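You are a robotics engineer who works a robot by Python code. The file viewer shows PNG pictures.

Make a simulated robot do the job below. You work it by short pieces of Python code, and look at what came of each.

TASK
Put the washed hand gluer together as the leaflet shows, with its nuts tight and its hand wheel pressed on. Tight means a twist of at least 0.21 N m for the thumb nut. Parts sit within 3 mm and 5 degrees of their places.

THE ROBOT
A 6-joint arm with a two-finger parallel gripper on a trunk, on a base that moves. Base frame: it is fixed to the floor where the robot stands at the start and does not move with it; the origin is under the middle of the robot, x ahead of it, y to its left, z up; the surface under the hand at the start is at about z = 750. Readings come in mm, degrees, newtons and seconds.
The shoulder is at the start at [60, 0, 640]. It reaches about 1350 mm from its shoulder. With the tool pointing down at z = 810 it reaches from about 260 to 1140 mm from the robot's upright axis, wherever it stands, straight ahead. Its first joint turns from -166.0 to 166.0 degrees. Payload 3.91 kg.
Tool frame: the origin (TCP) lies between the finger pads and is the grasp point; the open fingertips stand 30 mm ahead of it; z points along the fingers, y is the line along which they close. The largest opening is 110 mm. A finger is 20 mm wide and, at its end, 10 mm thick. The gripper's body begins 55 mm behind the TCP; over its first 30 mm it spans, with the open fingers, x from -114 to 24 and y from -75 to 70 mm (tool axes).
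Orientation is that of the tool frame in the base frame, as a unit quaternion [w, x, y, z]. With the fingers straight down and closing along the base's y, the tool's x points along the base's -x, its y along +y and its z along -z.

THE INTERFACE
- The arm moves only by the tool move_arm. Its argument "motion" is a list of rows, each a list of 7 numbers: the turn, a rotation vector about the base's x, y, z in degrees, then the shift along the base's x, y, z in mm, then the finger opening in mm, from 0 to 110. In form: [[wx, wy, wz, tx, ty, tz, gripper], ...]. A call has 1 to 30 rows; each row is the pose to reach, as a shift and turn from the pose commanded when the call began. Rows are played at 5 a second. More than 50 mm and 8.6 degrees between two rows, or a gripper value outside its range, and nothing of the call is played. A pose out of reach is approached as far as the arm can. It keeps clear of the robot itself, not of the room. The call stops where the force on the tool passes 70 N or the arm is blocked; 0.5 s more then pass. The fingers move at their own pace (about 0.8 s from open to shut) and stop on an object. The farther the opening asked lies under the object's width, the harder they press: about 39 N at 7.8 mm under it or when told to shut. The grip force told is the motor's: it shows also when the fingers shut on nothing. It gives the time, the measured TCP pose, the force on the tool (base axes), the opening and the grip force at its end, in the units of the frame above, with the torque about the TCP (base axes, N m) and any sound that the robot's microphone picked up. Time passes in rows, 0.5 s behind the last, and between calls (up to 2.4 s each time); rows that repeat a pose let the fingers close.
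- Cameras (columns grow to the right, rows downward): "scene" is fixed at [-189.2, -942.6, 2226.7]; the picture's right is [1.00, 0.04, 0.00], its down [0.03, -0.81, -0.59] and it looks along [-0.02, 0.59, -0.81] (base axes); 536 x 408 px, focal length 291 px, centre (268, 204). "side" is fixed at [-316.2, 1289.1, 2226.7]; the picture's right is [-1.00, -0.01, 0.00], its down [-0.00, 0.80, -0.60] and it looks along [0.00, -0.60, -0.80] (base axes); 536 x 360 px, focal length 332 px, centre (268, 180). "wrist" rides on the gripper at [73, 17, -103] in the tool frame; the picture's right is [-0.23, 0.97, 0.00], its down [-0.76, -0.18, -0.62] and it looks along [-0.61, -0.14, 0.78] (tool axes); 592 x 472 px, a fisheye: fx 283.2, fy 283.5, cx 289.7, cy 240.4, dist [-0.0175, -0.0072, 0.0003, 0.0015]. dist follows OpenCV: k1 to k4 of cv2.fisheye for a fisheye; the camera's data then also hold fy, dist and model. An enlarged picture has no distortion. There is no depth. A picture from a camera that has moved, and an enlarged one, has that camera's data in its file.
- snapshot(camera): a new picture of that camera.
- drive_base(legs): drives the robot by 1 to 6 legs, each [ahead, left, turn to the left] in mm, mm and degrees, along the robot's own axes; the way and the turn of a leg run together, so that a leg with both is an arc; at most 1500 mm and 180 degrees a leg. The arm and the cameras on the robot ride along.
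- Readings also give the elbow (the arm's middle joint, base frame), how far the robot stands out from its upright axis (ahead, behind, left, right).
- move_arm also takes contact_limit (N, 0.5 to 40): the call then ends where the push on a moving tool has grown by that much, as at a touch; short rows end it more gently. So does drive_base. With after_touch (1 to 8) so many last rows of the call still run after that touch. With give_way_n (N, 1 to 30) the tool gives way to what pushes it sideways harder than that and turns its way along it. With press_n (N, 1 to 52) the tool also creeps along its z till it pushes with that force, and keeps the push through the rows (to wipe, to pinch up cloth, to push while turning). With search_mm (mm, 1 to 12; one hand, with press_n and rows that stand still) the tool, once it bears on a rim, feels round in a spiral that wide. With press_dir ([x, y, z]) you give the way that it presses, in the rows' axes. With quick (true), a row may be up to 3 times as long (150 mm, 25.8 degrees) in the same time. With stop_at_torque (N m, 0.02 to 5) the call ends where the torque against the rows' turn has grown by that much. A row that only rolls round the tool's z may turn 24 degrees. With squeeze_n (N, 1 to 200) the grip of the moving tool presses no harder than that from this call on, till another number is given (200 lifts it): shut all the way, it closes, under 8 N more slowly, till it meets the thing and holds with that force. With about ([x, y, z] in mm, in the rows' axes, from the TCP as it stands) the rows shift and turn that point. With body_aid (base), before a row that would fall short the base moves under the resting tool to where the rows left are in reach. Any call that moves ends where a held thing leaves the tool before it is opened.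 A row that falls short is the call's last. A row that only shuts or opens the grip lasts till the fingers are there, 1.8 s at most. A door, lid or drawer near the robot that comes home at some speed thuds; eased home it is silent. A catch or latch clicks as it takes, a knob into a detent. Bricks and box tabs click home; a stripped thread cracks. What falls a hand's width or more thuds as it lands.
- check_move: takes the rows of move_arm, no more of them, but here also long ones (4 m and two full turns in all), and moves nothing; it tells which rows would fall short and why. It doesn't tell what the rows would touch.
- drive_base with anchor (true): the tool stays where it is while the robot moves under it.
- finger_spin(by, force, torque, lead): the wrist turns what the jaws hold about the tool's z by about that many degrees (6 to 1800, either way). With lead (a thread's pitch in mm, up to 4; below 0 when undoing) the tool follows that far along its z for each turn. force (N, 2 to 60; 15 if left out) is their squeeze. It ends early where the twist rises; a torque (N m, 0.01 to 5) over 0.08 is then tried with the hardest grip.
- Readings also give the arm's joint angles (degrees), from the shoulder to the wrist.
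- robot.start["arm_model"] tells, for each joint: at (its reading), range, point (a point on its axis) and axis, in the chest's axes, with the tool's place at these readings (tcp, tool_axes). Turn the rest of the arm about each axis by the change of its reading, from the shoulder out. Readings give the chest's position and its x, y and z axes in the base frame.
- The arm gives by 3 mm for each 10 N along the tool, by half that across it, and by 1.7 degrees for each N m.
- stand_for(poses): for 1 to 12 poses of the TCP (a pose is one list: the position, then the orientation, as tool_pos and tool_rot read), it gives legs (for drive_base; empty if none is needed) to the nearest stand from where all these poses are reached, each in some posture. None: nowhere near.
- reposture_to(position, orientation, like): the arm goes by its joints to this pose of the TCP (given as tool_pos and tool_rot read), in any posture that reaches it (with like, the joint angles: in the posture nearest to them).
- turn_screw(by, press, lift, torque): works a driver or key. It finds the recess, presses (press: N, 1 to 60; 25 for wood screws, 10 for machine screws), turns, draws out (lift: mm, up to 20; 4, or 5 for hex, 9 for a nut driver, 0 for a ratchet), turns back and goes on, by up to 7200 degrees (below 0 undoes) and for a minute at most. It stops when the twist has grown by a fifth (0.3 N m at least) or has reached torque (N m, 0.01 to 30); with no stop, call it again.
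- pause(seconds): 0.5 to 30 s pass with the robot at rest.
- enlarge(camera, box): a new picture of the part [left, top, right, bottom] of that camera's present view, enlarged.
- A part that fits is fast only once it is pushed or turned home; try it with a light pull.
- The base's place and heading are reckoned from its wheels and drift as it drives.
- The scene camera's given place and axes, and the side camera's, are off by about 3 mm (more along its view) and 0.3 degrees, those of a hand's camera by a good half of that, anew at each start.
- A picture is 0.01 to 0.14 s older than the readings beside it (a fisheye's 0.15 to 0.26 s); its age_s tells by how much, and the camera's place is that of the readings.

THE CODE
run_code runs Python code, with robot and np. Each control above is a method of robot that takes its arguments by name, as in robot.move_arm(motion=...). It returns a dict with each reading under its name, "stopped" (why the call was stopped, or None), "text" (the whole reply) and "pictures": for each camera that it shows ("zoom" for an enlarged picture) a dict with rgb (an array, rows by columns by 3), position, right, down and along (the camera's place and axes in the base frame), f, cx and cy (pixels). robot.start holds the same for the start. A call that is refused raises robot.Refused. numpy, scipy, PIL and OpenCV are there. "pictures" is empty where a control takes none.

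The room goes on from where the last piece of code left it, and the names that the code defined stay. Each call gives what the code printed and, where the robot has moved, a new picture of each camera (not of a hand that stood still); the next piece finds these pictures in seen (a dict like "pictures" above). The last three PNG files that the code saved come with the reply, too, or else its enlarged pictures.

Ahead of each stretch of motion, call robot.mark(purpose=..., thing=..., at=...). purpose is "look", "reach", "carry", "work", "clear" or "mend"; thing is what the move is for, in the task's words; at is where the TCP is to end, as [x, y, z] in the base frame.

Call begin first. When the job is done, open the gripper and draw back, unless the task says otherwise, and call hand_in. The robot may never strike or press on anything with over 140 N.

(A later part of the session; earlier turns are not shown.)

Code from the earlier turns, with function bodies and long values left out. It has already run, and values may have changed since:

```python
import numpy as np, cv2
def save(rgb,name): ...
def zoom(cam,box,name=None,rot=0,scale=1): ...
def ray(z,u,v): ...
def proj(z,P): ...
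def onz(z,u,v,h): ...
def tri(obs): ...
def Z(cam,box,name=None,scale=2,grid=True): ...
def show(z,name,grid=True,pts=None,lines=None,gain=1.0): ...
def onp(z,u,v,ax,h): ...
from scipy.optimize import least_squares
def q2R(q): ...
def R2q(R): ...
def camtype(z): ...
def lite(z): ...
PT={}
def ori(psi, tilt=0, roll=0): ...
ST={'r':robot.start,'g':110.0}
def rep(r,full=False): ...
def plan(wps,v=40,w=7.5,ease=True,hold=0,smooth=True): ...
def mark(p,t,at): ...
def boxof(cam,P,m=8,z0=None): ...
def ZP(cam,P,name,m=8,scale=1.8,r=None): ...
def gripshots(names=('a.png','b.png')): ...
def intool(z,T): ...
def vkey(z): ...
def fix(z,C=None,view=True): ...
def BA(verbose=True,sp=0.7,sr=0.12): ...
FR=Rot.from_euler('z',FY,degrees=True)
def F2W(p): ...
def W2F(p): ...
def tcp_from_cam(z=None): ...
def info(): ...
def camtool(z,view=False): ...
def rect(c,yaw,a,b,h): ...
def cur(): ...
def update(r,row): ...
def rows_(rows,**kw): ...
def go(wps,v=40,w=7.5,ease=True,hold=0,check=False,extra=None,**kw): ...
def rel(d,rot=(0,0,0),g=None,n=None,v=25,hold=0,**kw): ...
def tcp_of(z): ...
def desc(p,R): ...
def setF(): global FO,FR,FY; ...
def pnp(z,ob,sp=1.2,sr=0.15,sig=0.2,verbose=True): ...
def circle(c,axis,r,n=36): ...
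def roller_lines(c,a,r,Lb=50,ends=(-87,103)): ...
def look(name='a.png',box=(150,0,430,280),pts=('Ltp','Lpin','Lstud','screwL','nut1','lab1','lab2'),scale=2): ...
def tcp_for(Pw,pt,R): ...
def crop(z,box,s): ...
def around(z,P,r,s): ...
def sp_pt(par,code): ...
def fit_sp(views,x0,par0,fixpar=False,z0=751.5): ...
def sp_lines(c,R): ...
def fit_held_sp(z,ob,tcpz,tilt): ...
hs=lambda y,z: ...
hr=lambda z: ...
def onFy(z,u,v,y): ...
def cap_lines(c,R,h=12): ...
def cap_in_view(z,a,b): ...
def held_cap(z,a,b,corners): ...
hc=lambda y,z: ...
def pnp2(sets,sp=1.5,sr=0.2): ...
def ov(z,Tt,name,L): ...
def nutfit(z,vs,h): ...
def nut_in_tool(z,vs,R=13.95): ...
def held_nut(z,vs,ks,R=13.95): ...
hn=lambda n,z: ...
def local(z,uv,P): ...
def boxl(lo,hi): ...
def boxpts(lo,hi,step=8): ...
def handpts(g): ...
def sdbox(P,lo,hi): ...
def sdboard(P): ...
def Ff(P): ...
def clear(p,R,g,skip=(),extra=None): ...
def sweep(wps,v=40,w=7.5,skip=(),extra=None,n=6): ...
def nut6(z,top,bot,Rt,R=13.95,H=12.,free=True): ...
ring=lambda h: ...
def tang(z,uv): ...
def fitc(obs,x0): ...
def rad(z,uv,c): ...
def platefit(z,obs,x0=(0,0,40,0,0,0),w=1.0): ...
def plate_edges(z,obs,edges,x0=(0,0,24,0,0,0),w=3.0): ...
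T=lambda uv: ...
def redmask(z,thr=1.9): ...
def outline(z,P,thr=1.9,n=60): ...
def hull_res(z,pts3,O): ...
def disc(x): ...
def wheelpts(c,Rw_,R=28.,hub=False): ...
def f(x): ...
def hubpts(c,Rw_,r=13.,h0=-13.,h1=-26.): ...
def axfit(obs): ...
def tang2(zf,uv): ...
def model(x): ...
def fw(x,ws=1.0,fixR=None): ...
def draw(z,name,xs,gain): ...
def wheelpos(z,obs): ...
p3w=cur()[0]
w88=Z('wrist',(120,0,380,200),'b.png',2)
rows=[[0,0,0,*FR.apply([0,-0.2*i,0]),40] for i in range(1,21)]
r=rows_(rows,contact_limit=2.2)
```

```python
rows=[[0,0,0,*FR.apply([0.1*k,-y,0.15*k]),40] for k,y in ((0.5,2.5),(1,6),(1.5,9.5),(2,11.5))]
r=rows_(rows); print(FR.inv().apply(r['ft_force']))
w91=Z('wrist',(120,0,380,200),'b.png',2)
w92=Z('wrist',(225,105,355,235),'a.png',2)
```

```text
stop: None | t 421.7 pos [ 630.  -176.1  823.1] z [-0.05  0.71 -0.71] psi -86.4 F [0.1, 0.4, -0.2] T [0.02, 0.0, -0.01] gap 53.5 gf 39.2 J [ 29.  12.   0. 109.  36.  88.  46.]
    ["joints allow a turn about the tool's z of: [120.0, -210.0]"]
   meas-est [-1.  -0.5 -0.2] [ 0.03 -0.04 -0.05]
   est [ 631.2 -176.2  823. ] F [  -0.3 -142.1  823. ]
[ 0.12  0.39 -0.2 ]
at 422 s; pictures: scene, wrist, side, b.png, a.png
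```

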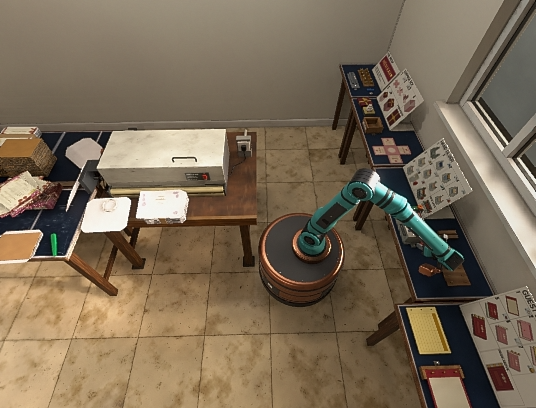

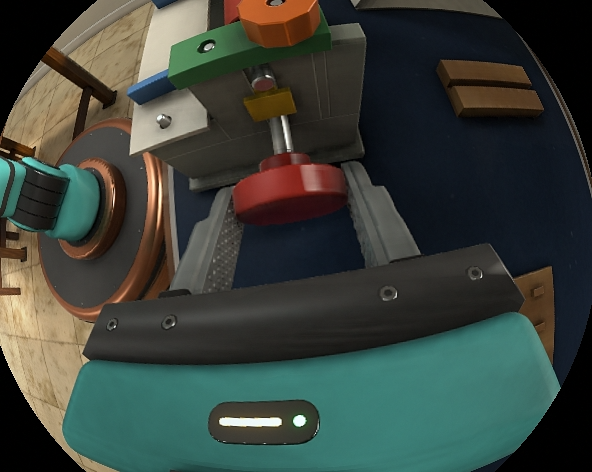

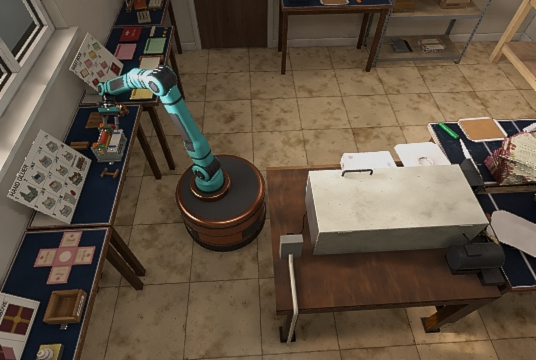

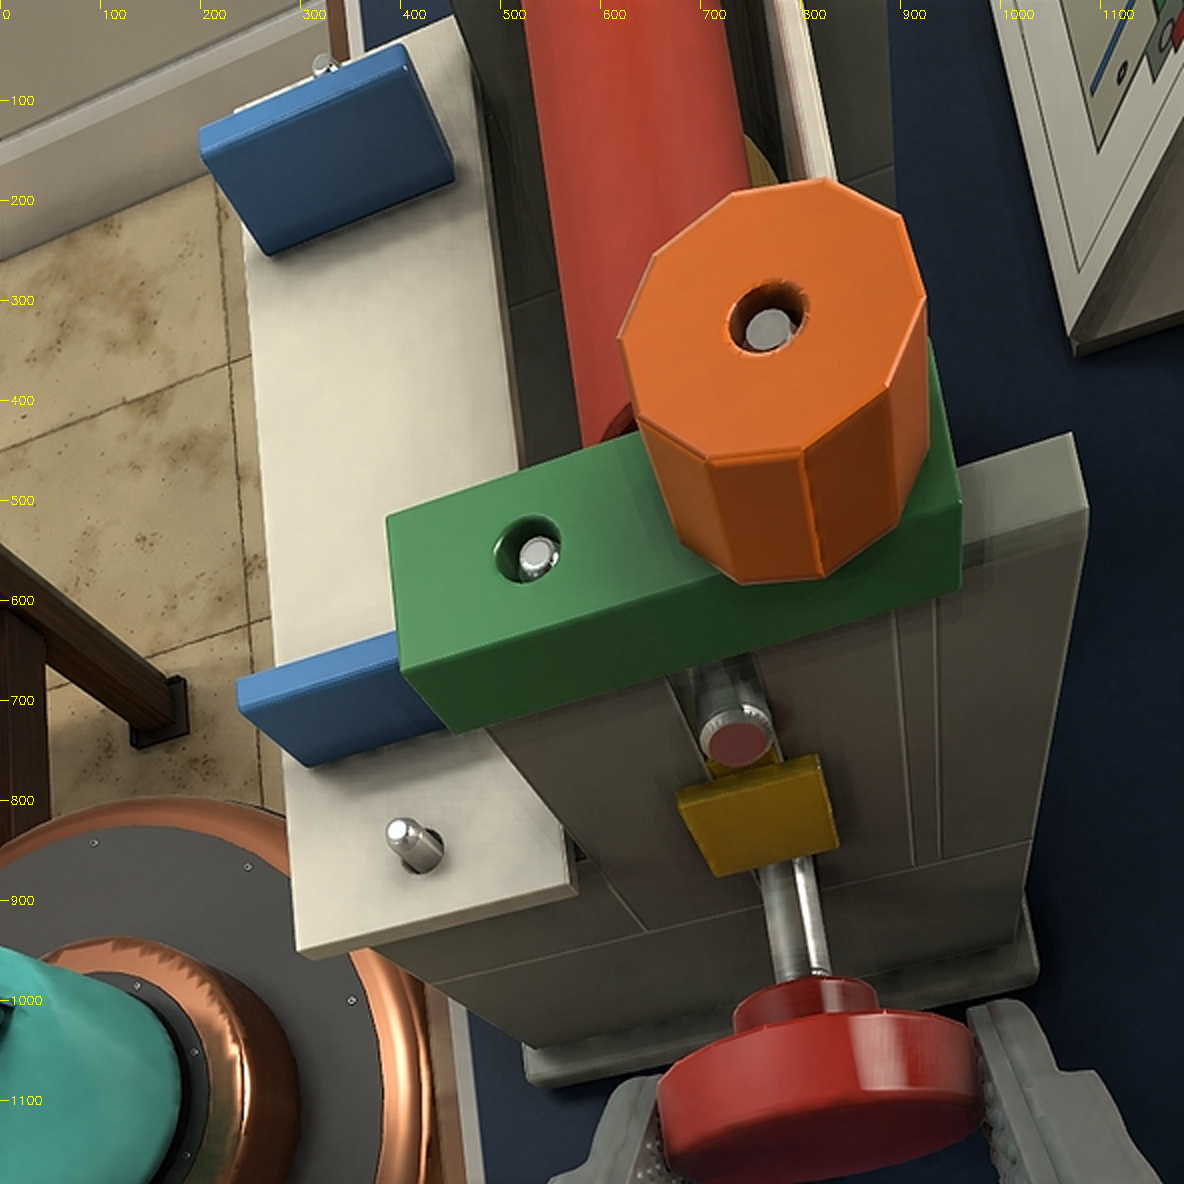

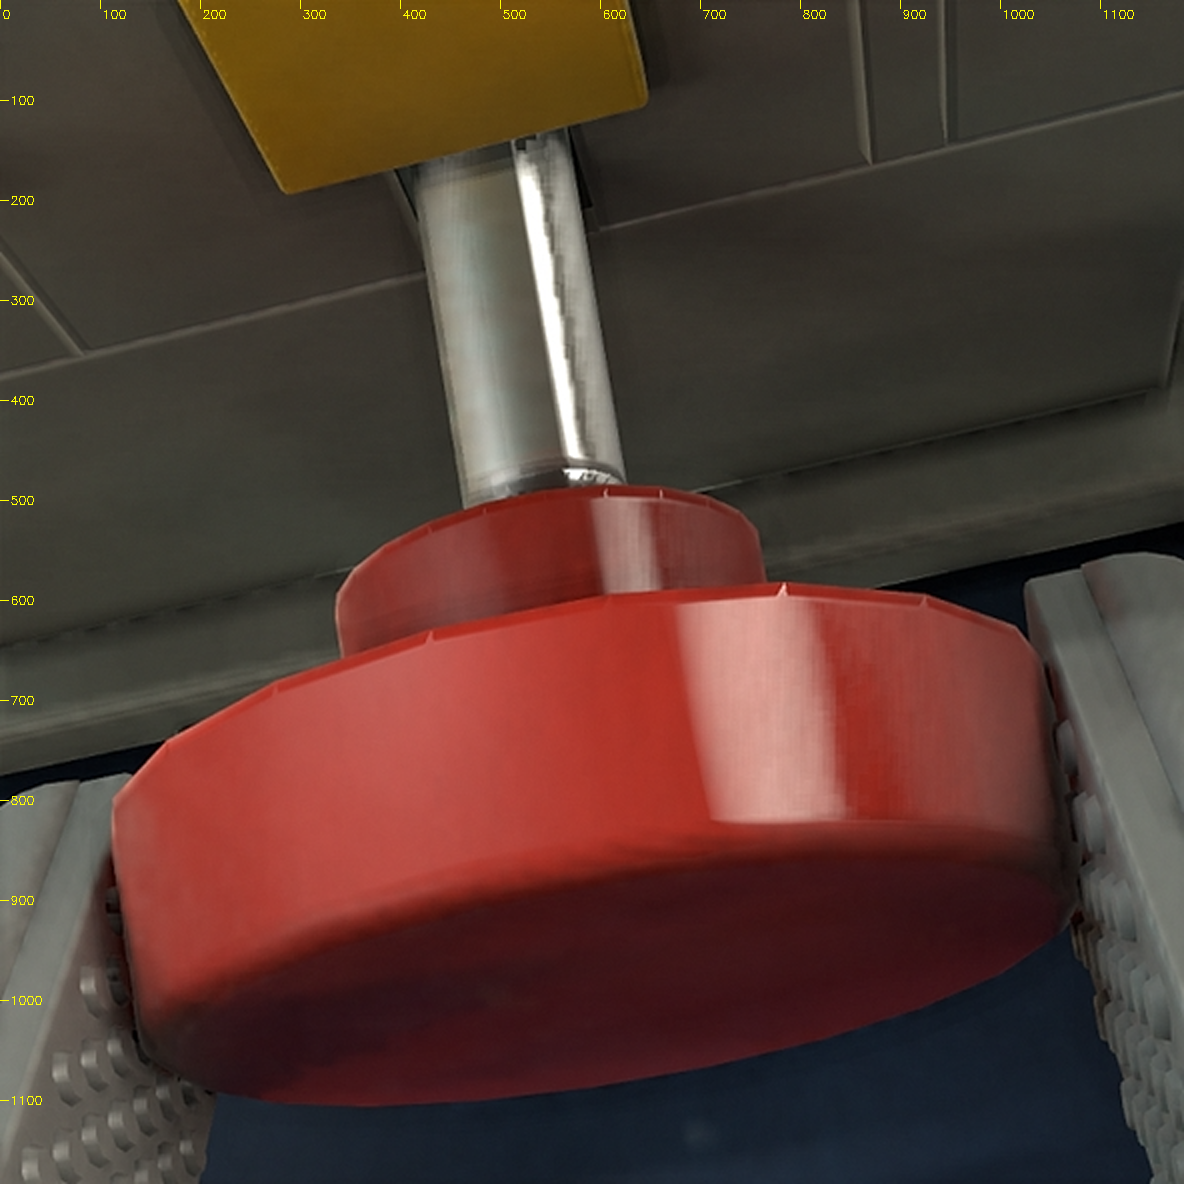

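```python
wheelpos(w91,{'Rstud':(768,329),'Rpin':(535,552),'Rtp':(400,831),'Ltp':(322,64)})
p6w=cur()[0]
rows=[[0,0,0,*FR.apply([0.5,y,0.3-0.1*max(0,y-15)]),40] for y in (2,4,6,8.5,11,13.5,15,16,17,18,19,20,21,22,23)]
r=rows_(rows,contact_limit=12); print(FR.inv().apply(cur()[0]-p6w),FR.inv().apply(r['ft_force']))
w93=Z('wrist',(120,0,380,200),'b.png',2)
d93=ZP('side',[F2W([0,76,811.])],'c.png',m=5,scale=2)
```

```text
res/sig [0.  0.7 0.7 0.1] corr [-0.34 -1.95  0.33  0.13 -0.2   0.01] 
   W [ 630.3 -174.8  822.6] F [  -1.1 -140.7  822.6] zF(deg) [-0.35 40.72] psiF -89.86
   wheel outer face F [  -0.83 -133.57  810.01] hub end F [  -0.89 -107.27  810.15]
stop: stopped in row 15: the force on the tool changed by as much as was asked; the commanded pose now lies on the row's line, as far along as the tool got | t 425.3 pos [ 630.9 -158.3  823.5] z [-0.05  0.71 -0.71] psi -86.4 F [-0.1, -4.0, 1.1] T [-0.05, 0.04, 0.06] gap 53.5 gf 38.8 J [ 28.  11.   0. 110.  37.  87.  47.]
    ["joints allow a turn about the tool's z of: [120.0, -220.0]", 'heard: snap', "stopped in row 15: the force on the tool changed by as much as was asked; the commanded pose now lies on the row's line, as far along as the tool got"]
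   est [ 631.1 -159.3  823.4] F [   0.7 -125.2  823.4]
[ 0.94 16.93  0.45] [-0.35 -3.99  1.1 ]
at 425 s; pictures: scene, wrist, side, b.png, c.png
```

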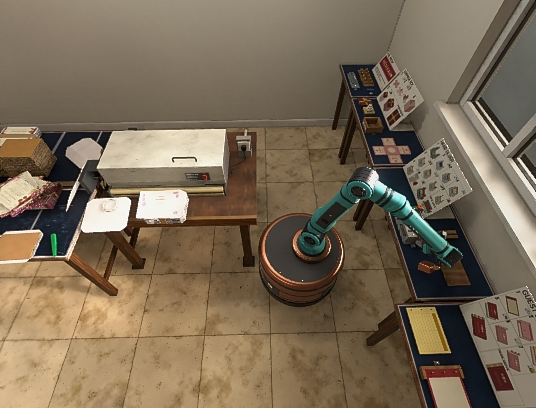

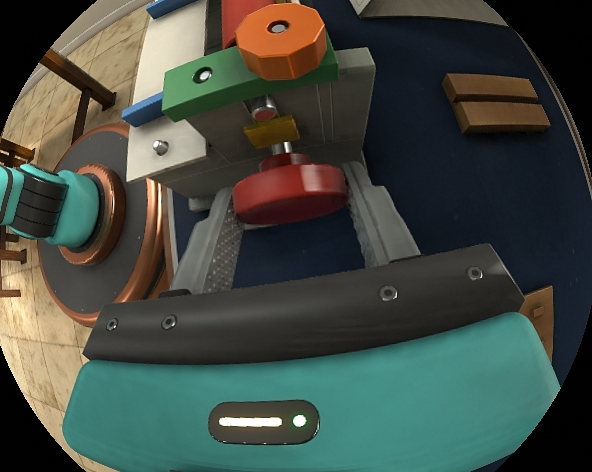

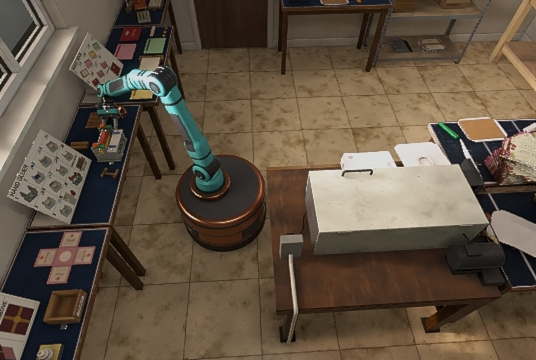

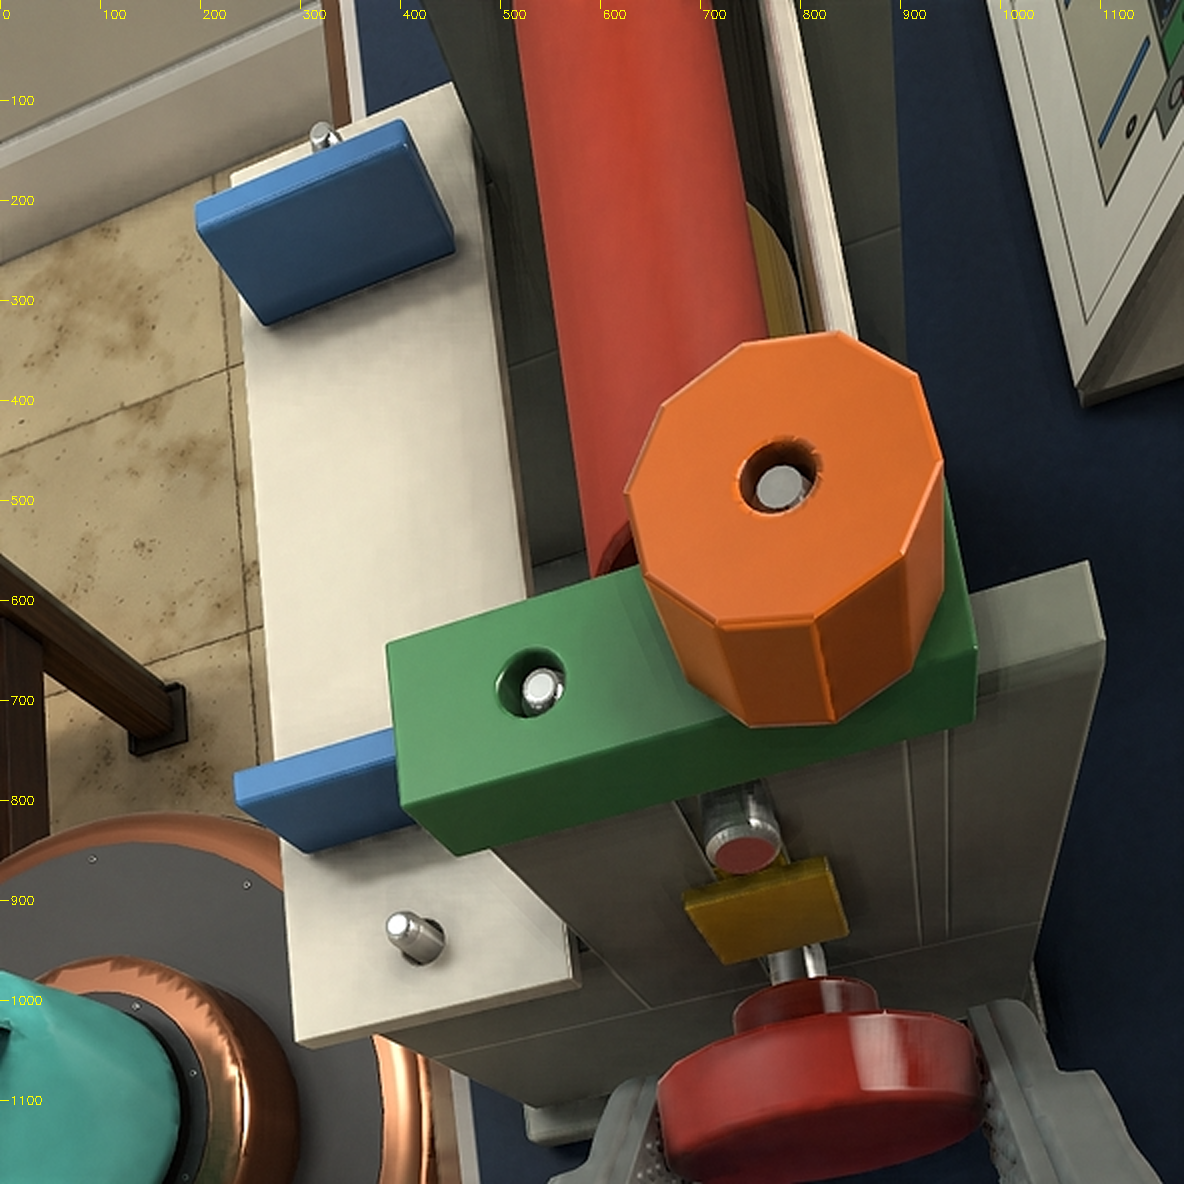

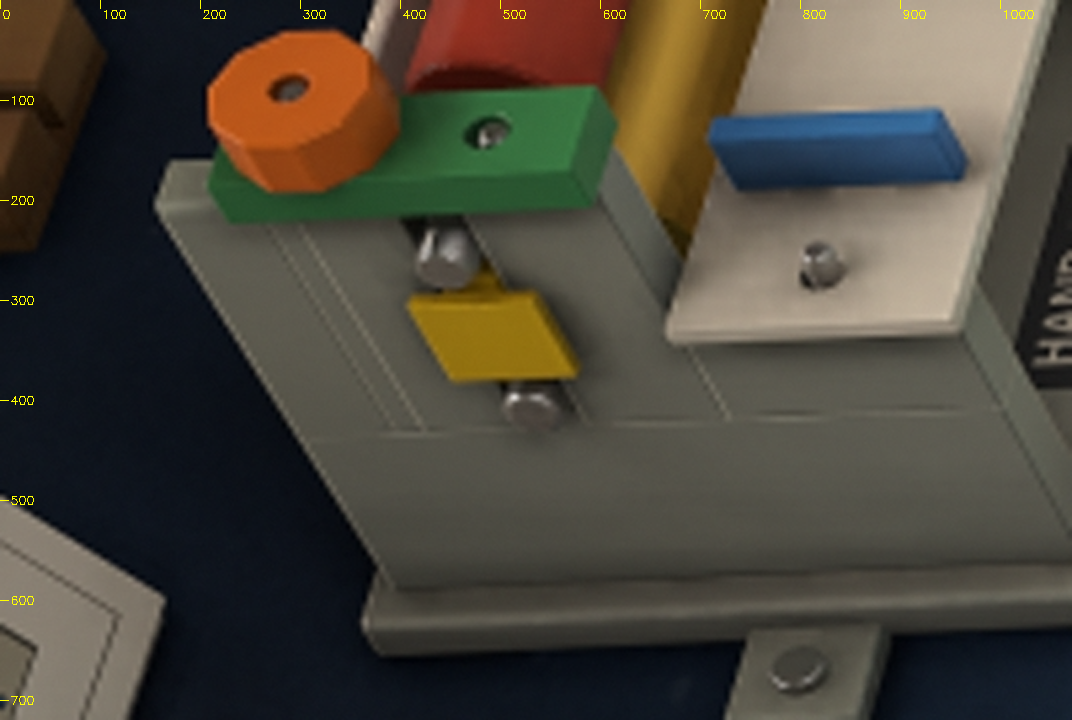

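```python
p,R=cur()
end=p+FR.apply([-10,-45,130])
mark('clear','hand wheel',end)
ST['g']=72
wps=[(p+FR.apply([0,-12,16]),None,74),(p+FR.apply([0,-32,60]),None,90),(end,None,100)]
sweep(wps,v=[14,30,35],n=5)
rows=[[0,0,0,0,0,0,72]]+plan(wps,v=[14,30,35])
r=rows_(rows)
w94=Z('wrist',(150,60,430,300),'a.png',2)
s94=ZP('scene',[PT['Ltp'],PT['Lstud'],F2W([0,-125,811.]),PT['screwR']],'b.png',m=6,scale=2)
d94=ZP('side',[PT['Ltp'],PT['Lstud'],F2W([0,-125,811.]),PT['screwL']],'c.png',m=6,scale=2)
```

```text
7 rows; [((16.8, 0), ('finger', 'wallR')), ((18.9, 0), ('finger', 'stepR')), ((20.0, 0), ('finger', 'feed')), ((30.9, 0), ('finger', 'axle')), ((32.0, 0), ('finger', 'rollers'))]
stop: None | t 429.0 pos [ 625.  -204.5  953.3] z [-0.04  0.7  -0.71] psi -86.4 F [-0.1, 0.8, 0.5] T [0.02, 0.02, 0.01] gap 99.6 gf 0.1 J [ 31.   8.   0.  99.  36. 100.  52.]
    ["joints allow a turn about the tool's z of: [120.0, -220.0]"]
   meas-est [ 1.   0.1 -0.3] [-0.05 -0.09 -0.14]
   est [ 624.4 -204.7  953.2] F [  -8.8 -170.2  953.2]
at 429 s; pictures: scene, wrist, side, a.png, b.png, c.png
```

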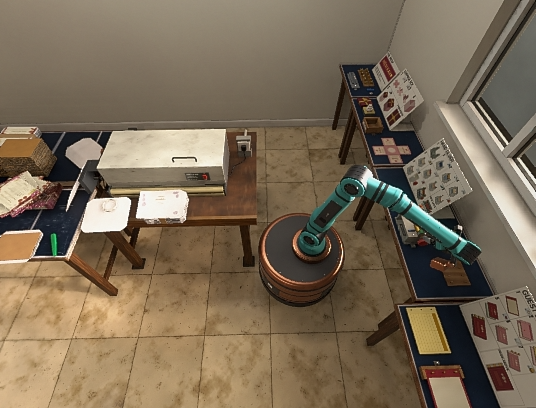

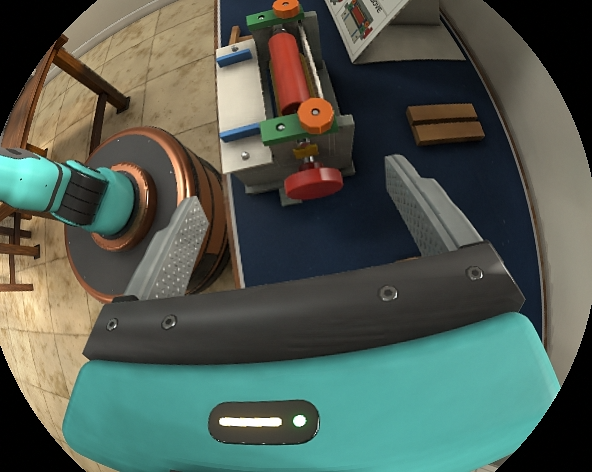

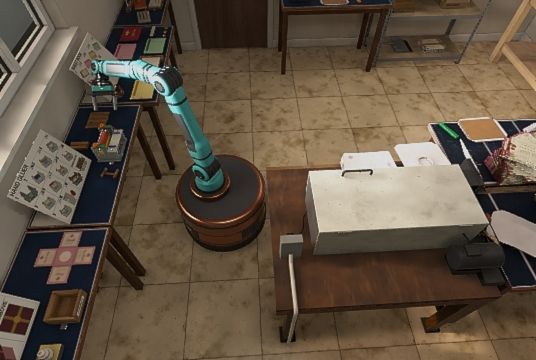

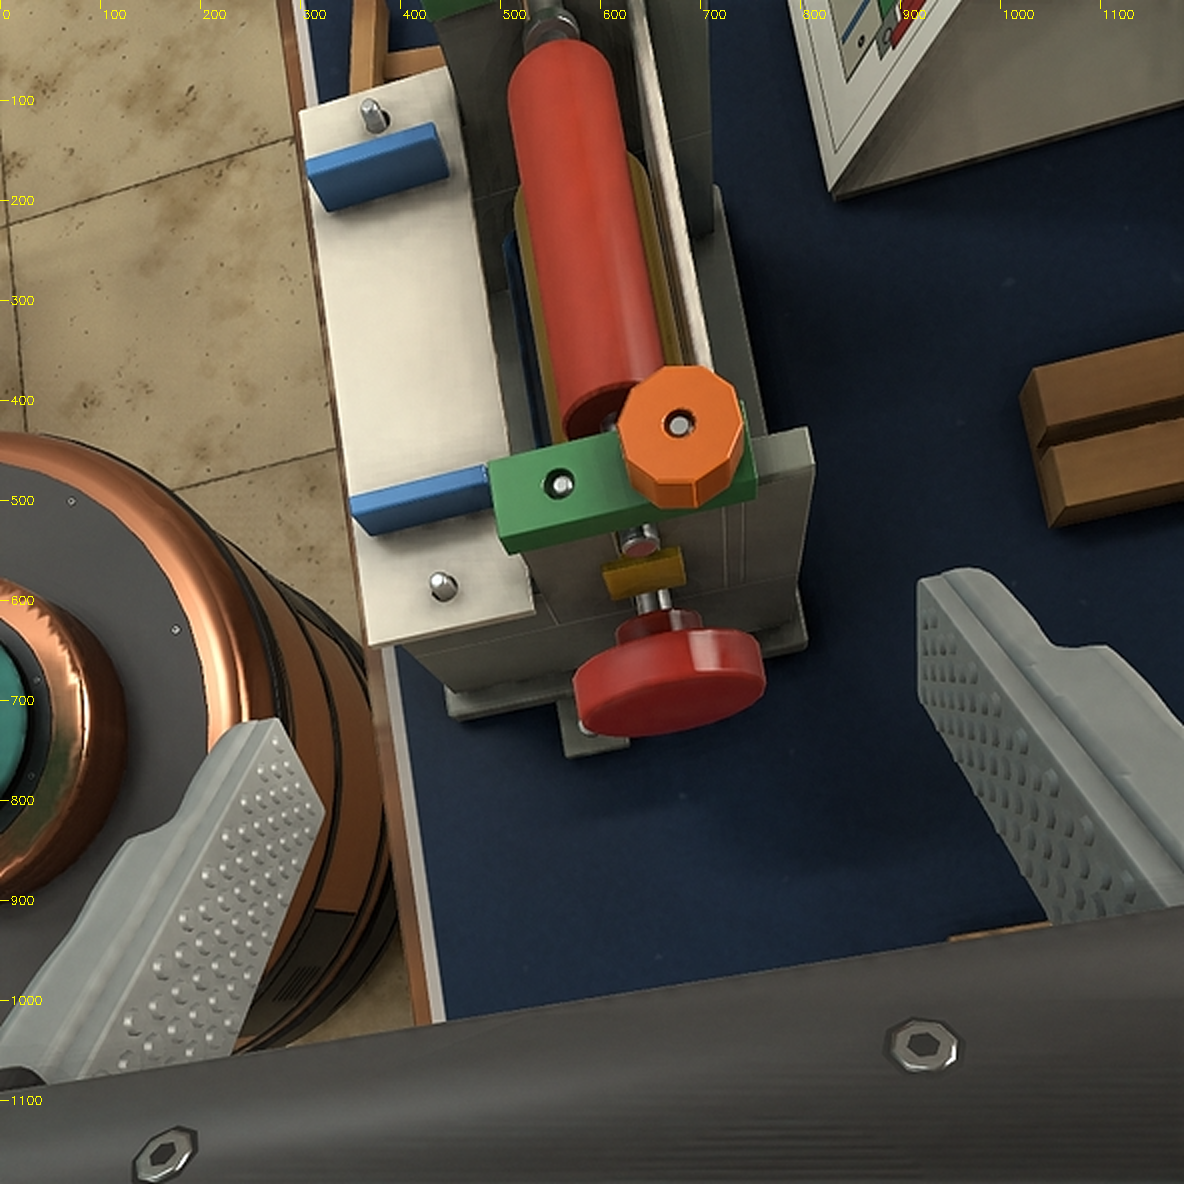

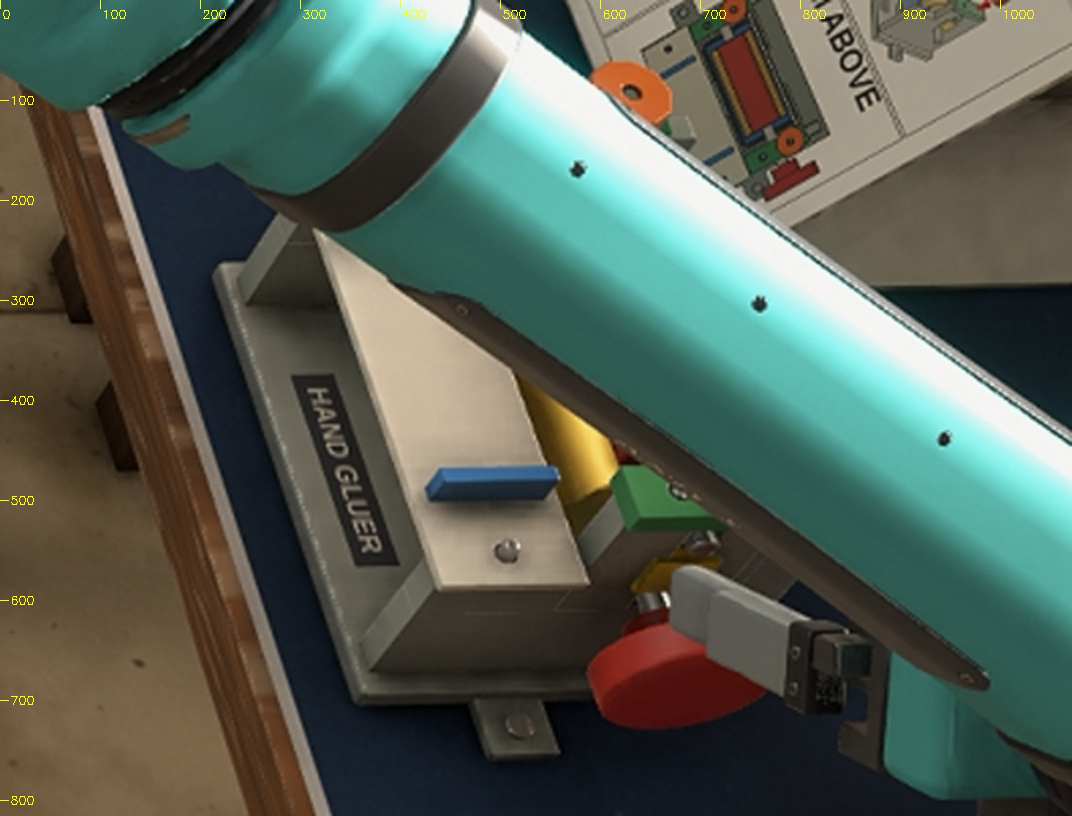

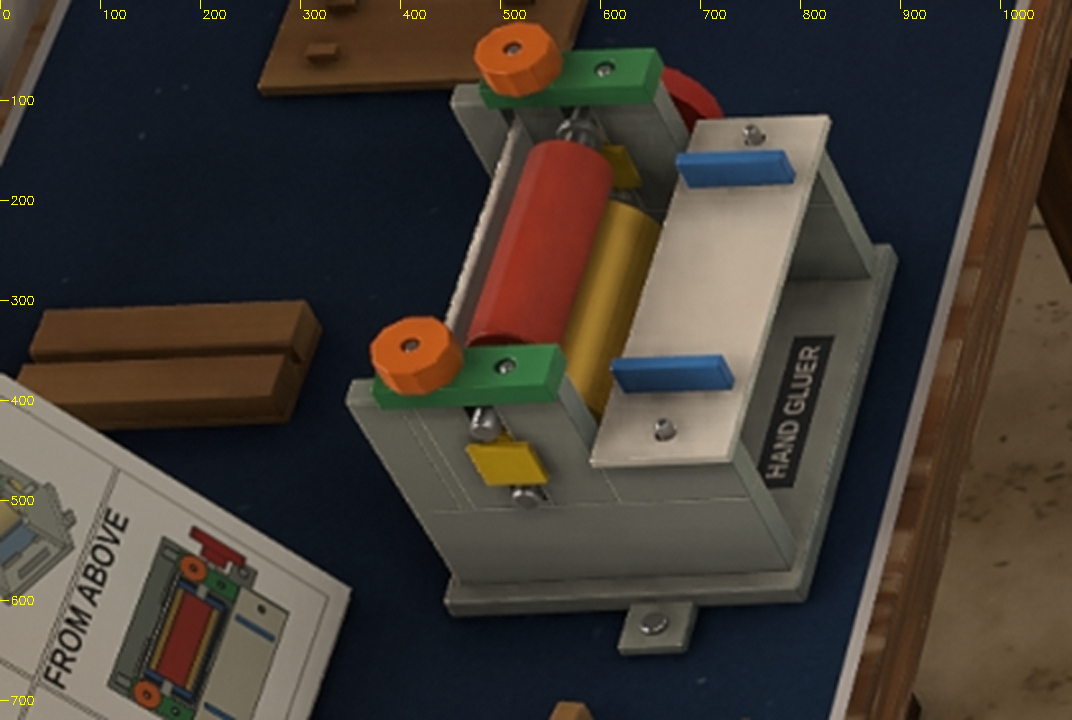

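```python
pp,RR=pnp2([(w94,{'Rstud':(679,425),'Rpin':(561,484),'Rtp':(439,578),'Ltp':(368,103)},0.25)],sp=2,sr=0.25)
Wz=fix(w94)
Ow=np.array([(576,675),(590,657),(620,642),(660,632),(700,628),(735,631),(758,641),(764,665),(763,688),(745,707),(710,724),(670,734),(630,737),(598,732),(580,715)],float)
def fw2(x):
    c,Rq=model(np.array([x[0],x[1],810.3,0,0])); return hull_res(Wz,wheelpts(c,Rq,28.3),Ow)
r_=least_squares(fw2,[0,-117]); print('wheel outer face x,y',r_.x.round(1),'(leaflet 0,-118.4) res',np.abs(r_.fun).mean().round(1))
D=local(d94,(604,70),PT['Rpin'])
for n,a_,b_ in (('feed corner front right',(369,643),(828,117)),('feed corner front left',(300,111),(733,459)),('feed corner rear left',(447,69),(592,461))):
    P_,res=tri([(Wz,*a_),(D,*b_)]); print(n,W2F(P_).round(1),res)
L=ZP('side',[PT['leafBL'],PT['leafBR'],PT['leafTL'],F2W([235,76,1017.])],None,m=1,scale=2)
src=np.float32([proj(fix(L),F2W(q)) for q in ([235,497,1017.],[235,76,1017.],[87,76,760.],[87,497,758.])]); M=cv2.getPerspectiveTransform(src,np.float32([[0,0],[1400,0],[1400,990],[0,990]]))
save(cv2.warpPerspective(np.clip(L['rgb']*1.5,0,255).astype(np.uint8),M,(1400,990)),'a.png')
now={k:robot.snapshot(camera=k)['pictures'][k]['rgb'] for k in ('scene','side')}
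st={k:robot.start['pictures'][k]['rgb'] for k in now}
save(cv2.resize(np.concatenate([np.concatenate([st[k],now[k]],1) for k in now],0),None,fx=1.4,fy=1.4,interpolation=cv2.INTER_CUBIC),'b.png')
```

```text
res/sig [0.3 0.8 0.6 0.1] corr [-0.49 -0.28 -0.84 -0.11 -0.06 -0.13] 
   W [ 624.3 -204.9  953.8] F [  -9.  -170.3  953.8] zF(deg) [-0.13 40.5 ] psiF -89.95
wheel outer face x,y [   0.7 -118.3] (leaflet 0,-118.4) res 1.5
feed corner front right [-82.2 -87.3 832.9] [0.08 0.08]
feed corner front left [-82.   88.9 831.9] [1.06 1.06]
feed corner rear left [-32.4  87.3 832.5] [0.12 0.12]
at 429 s; pictures: a.png, b.png
```

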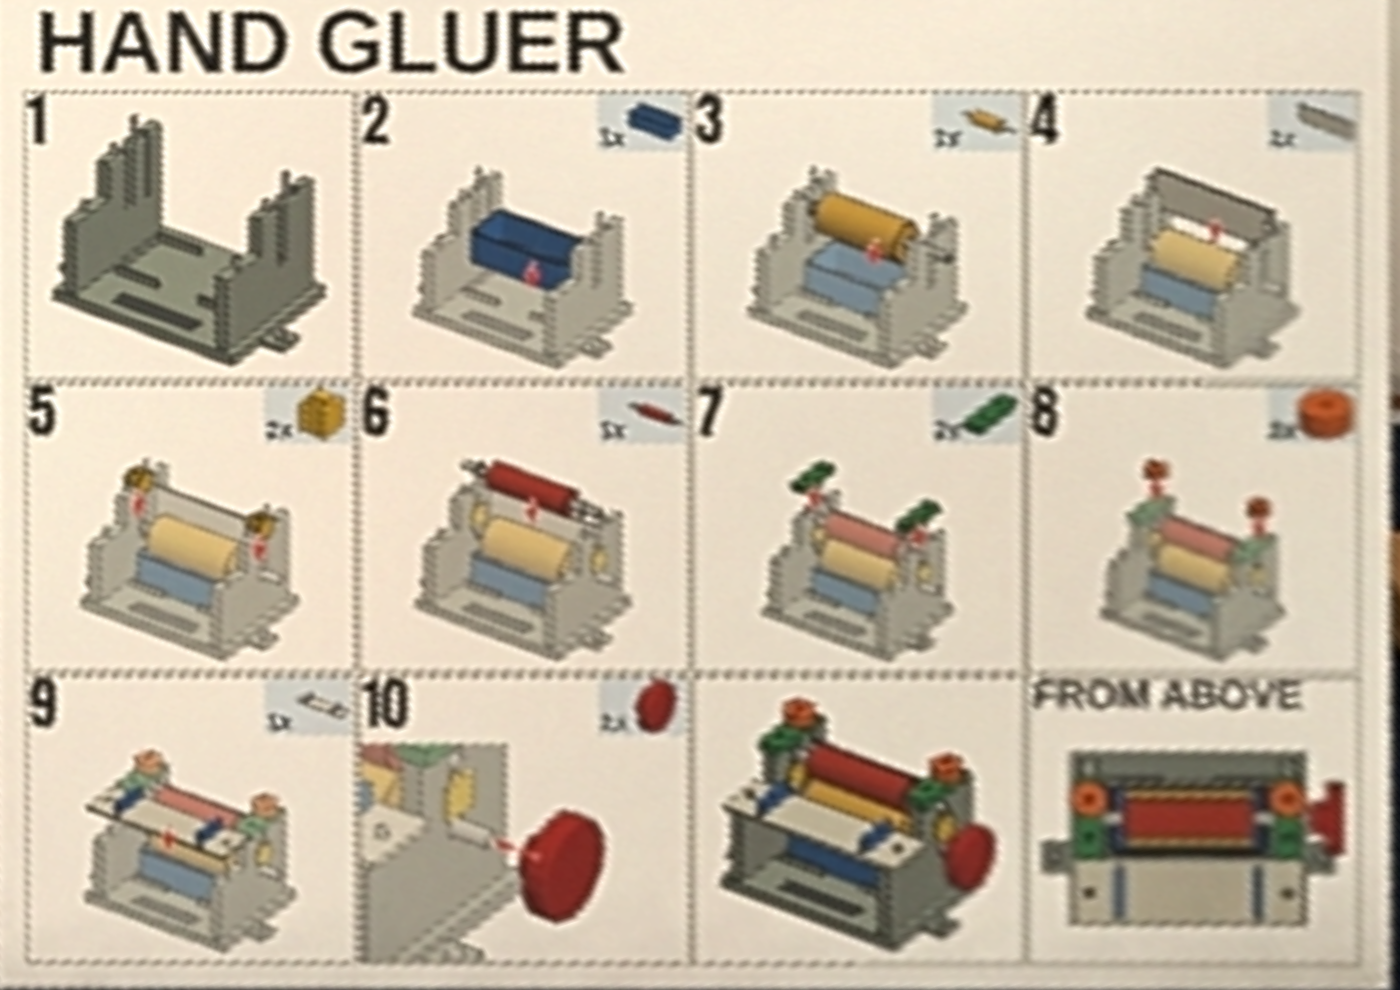

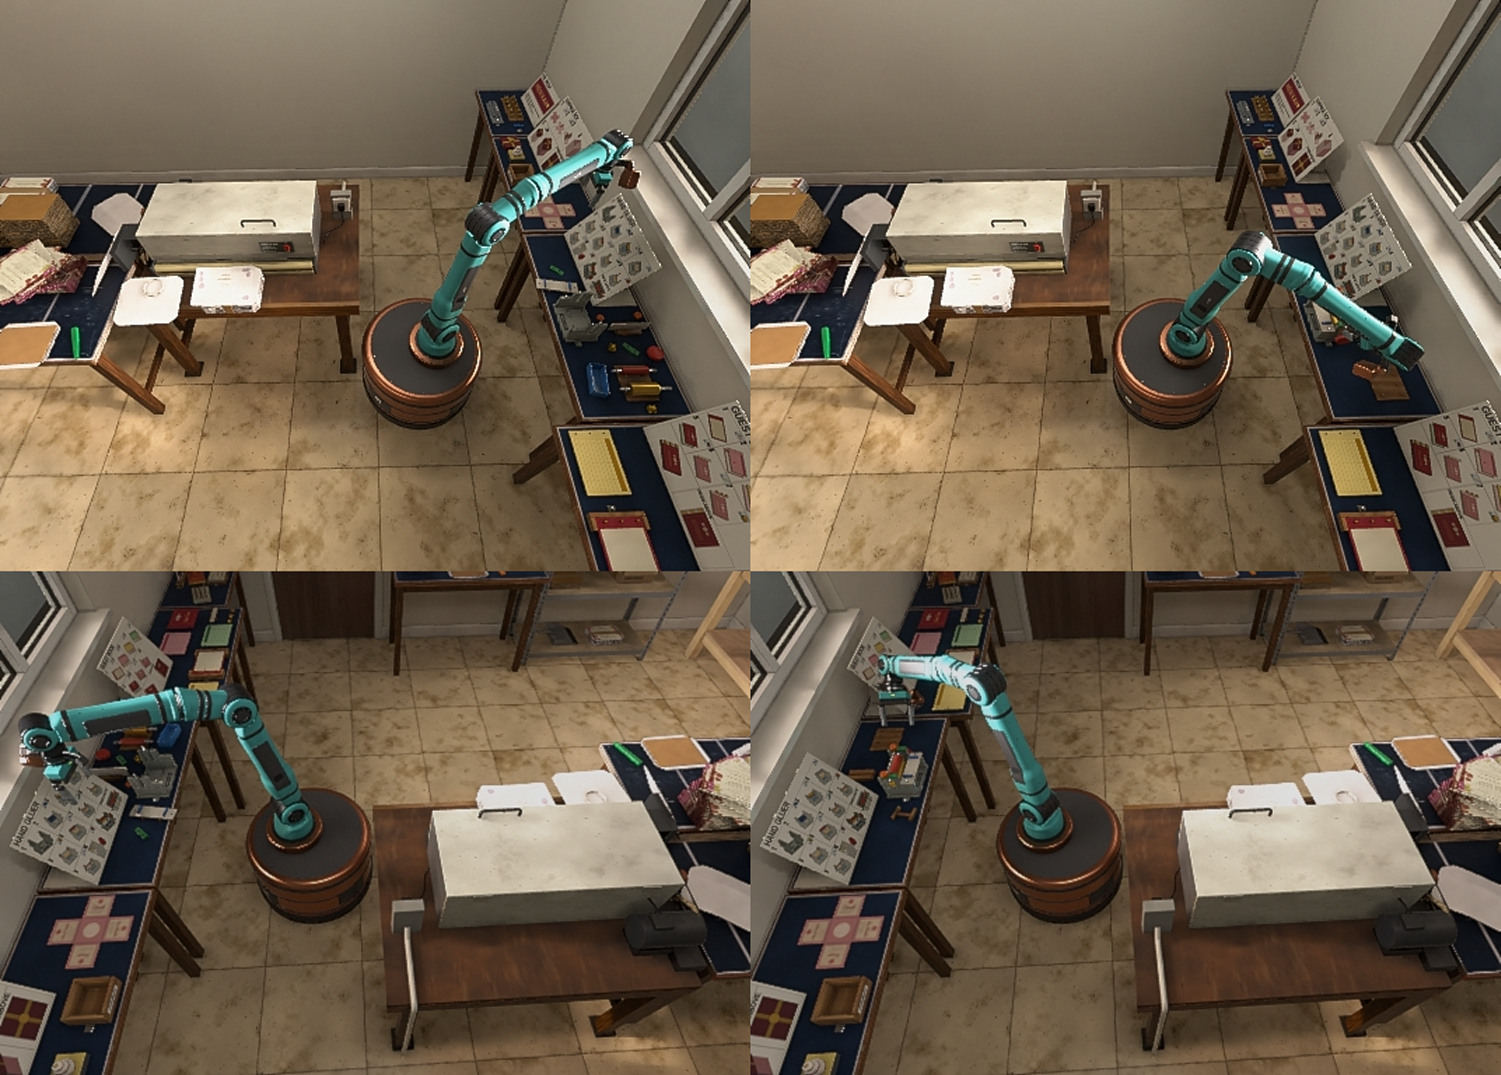

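Request:
hand_in()

```text
Handed in.
```

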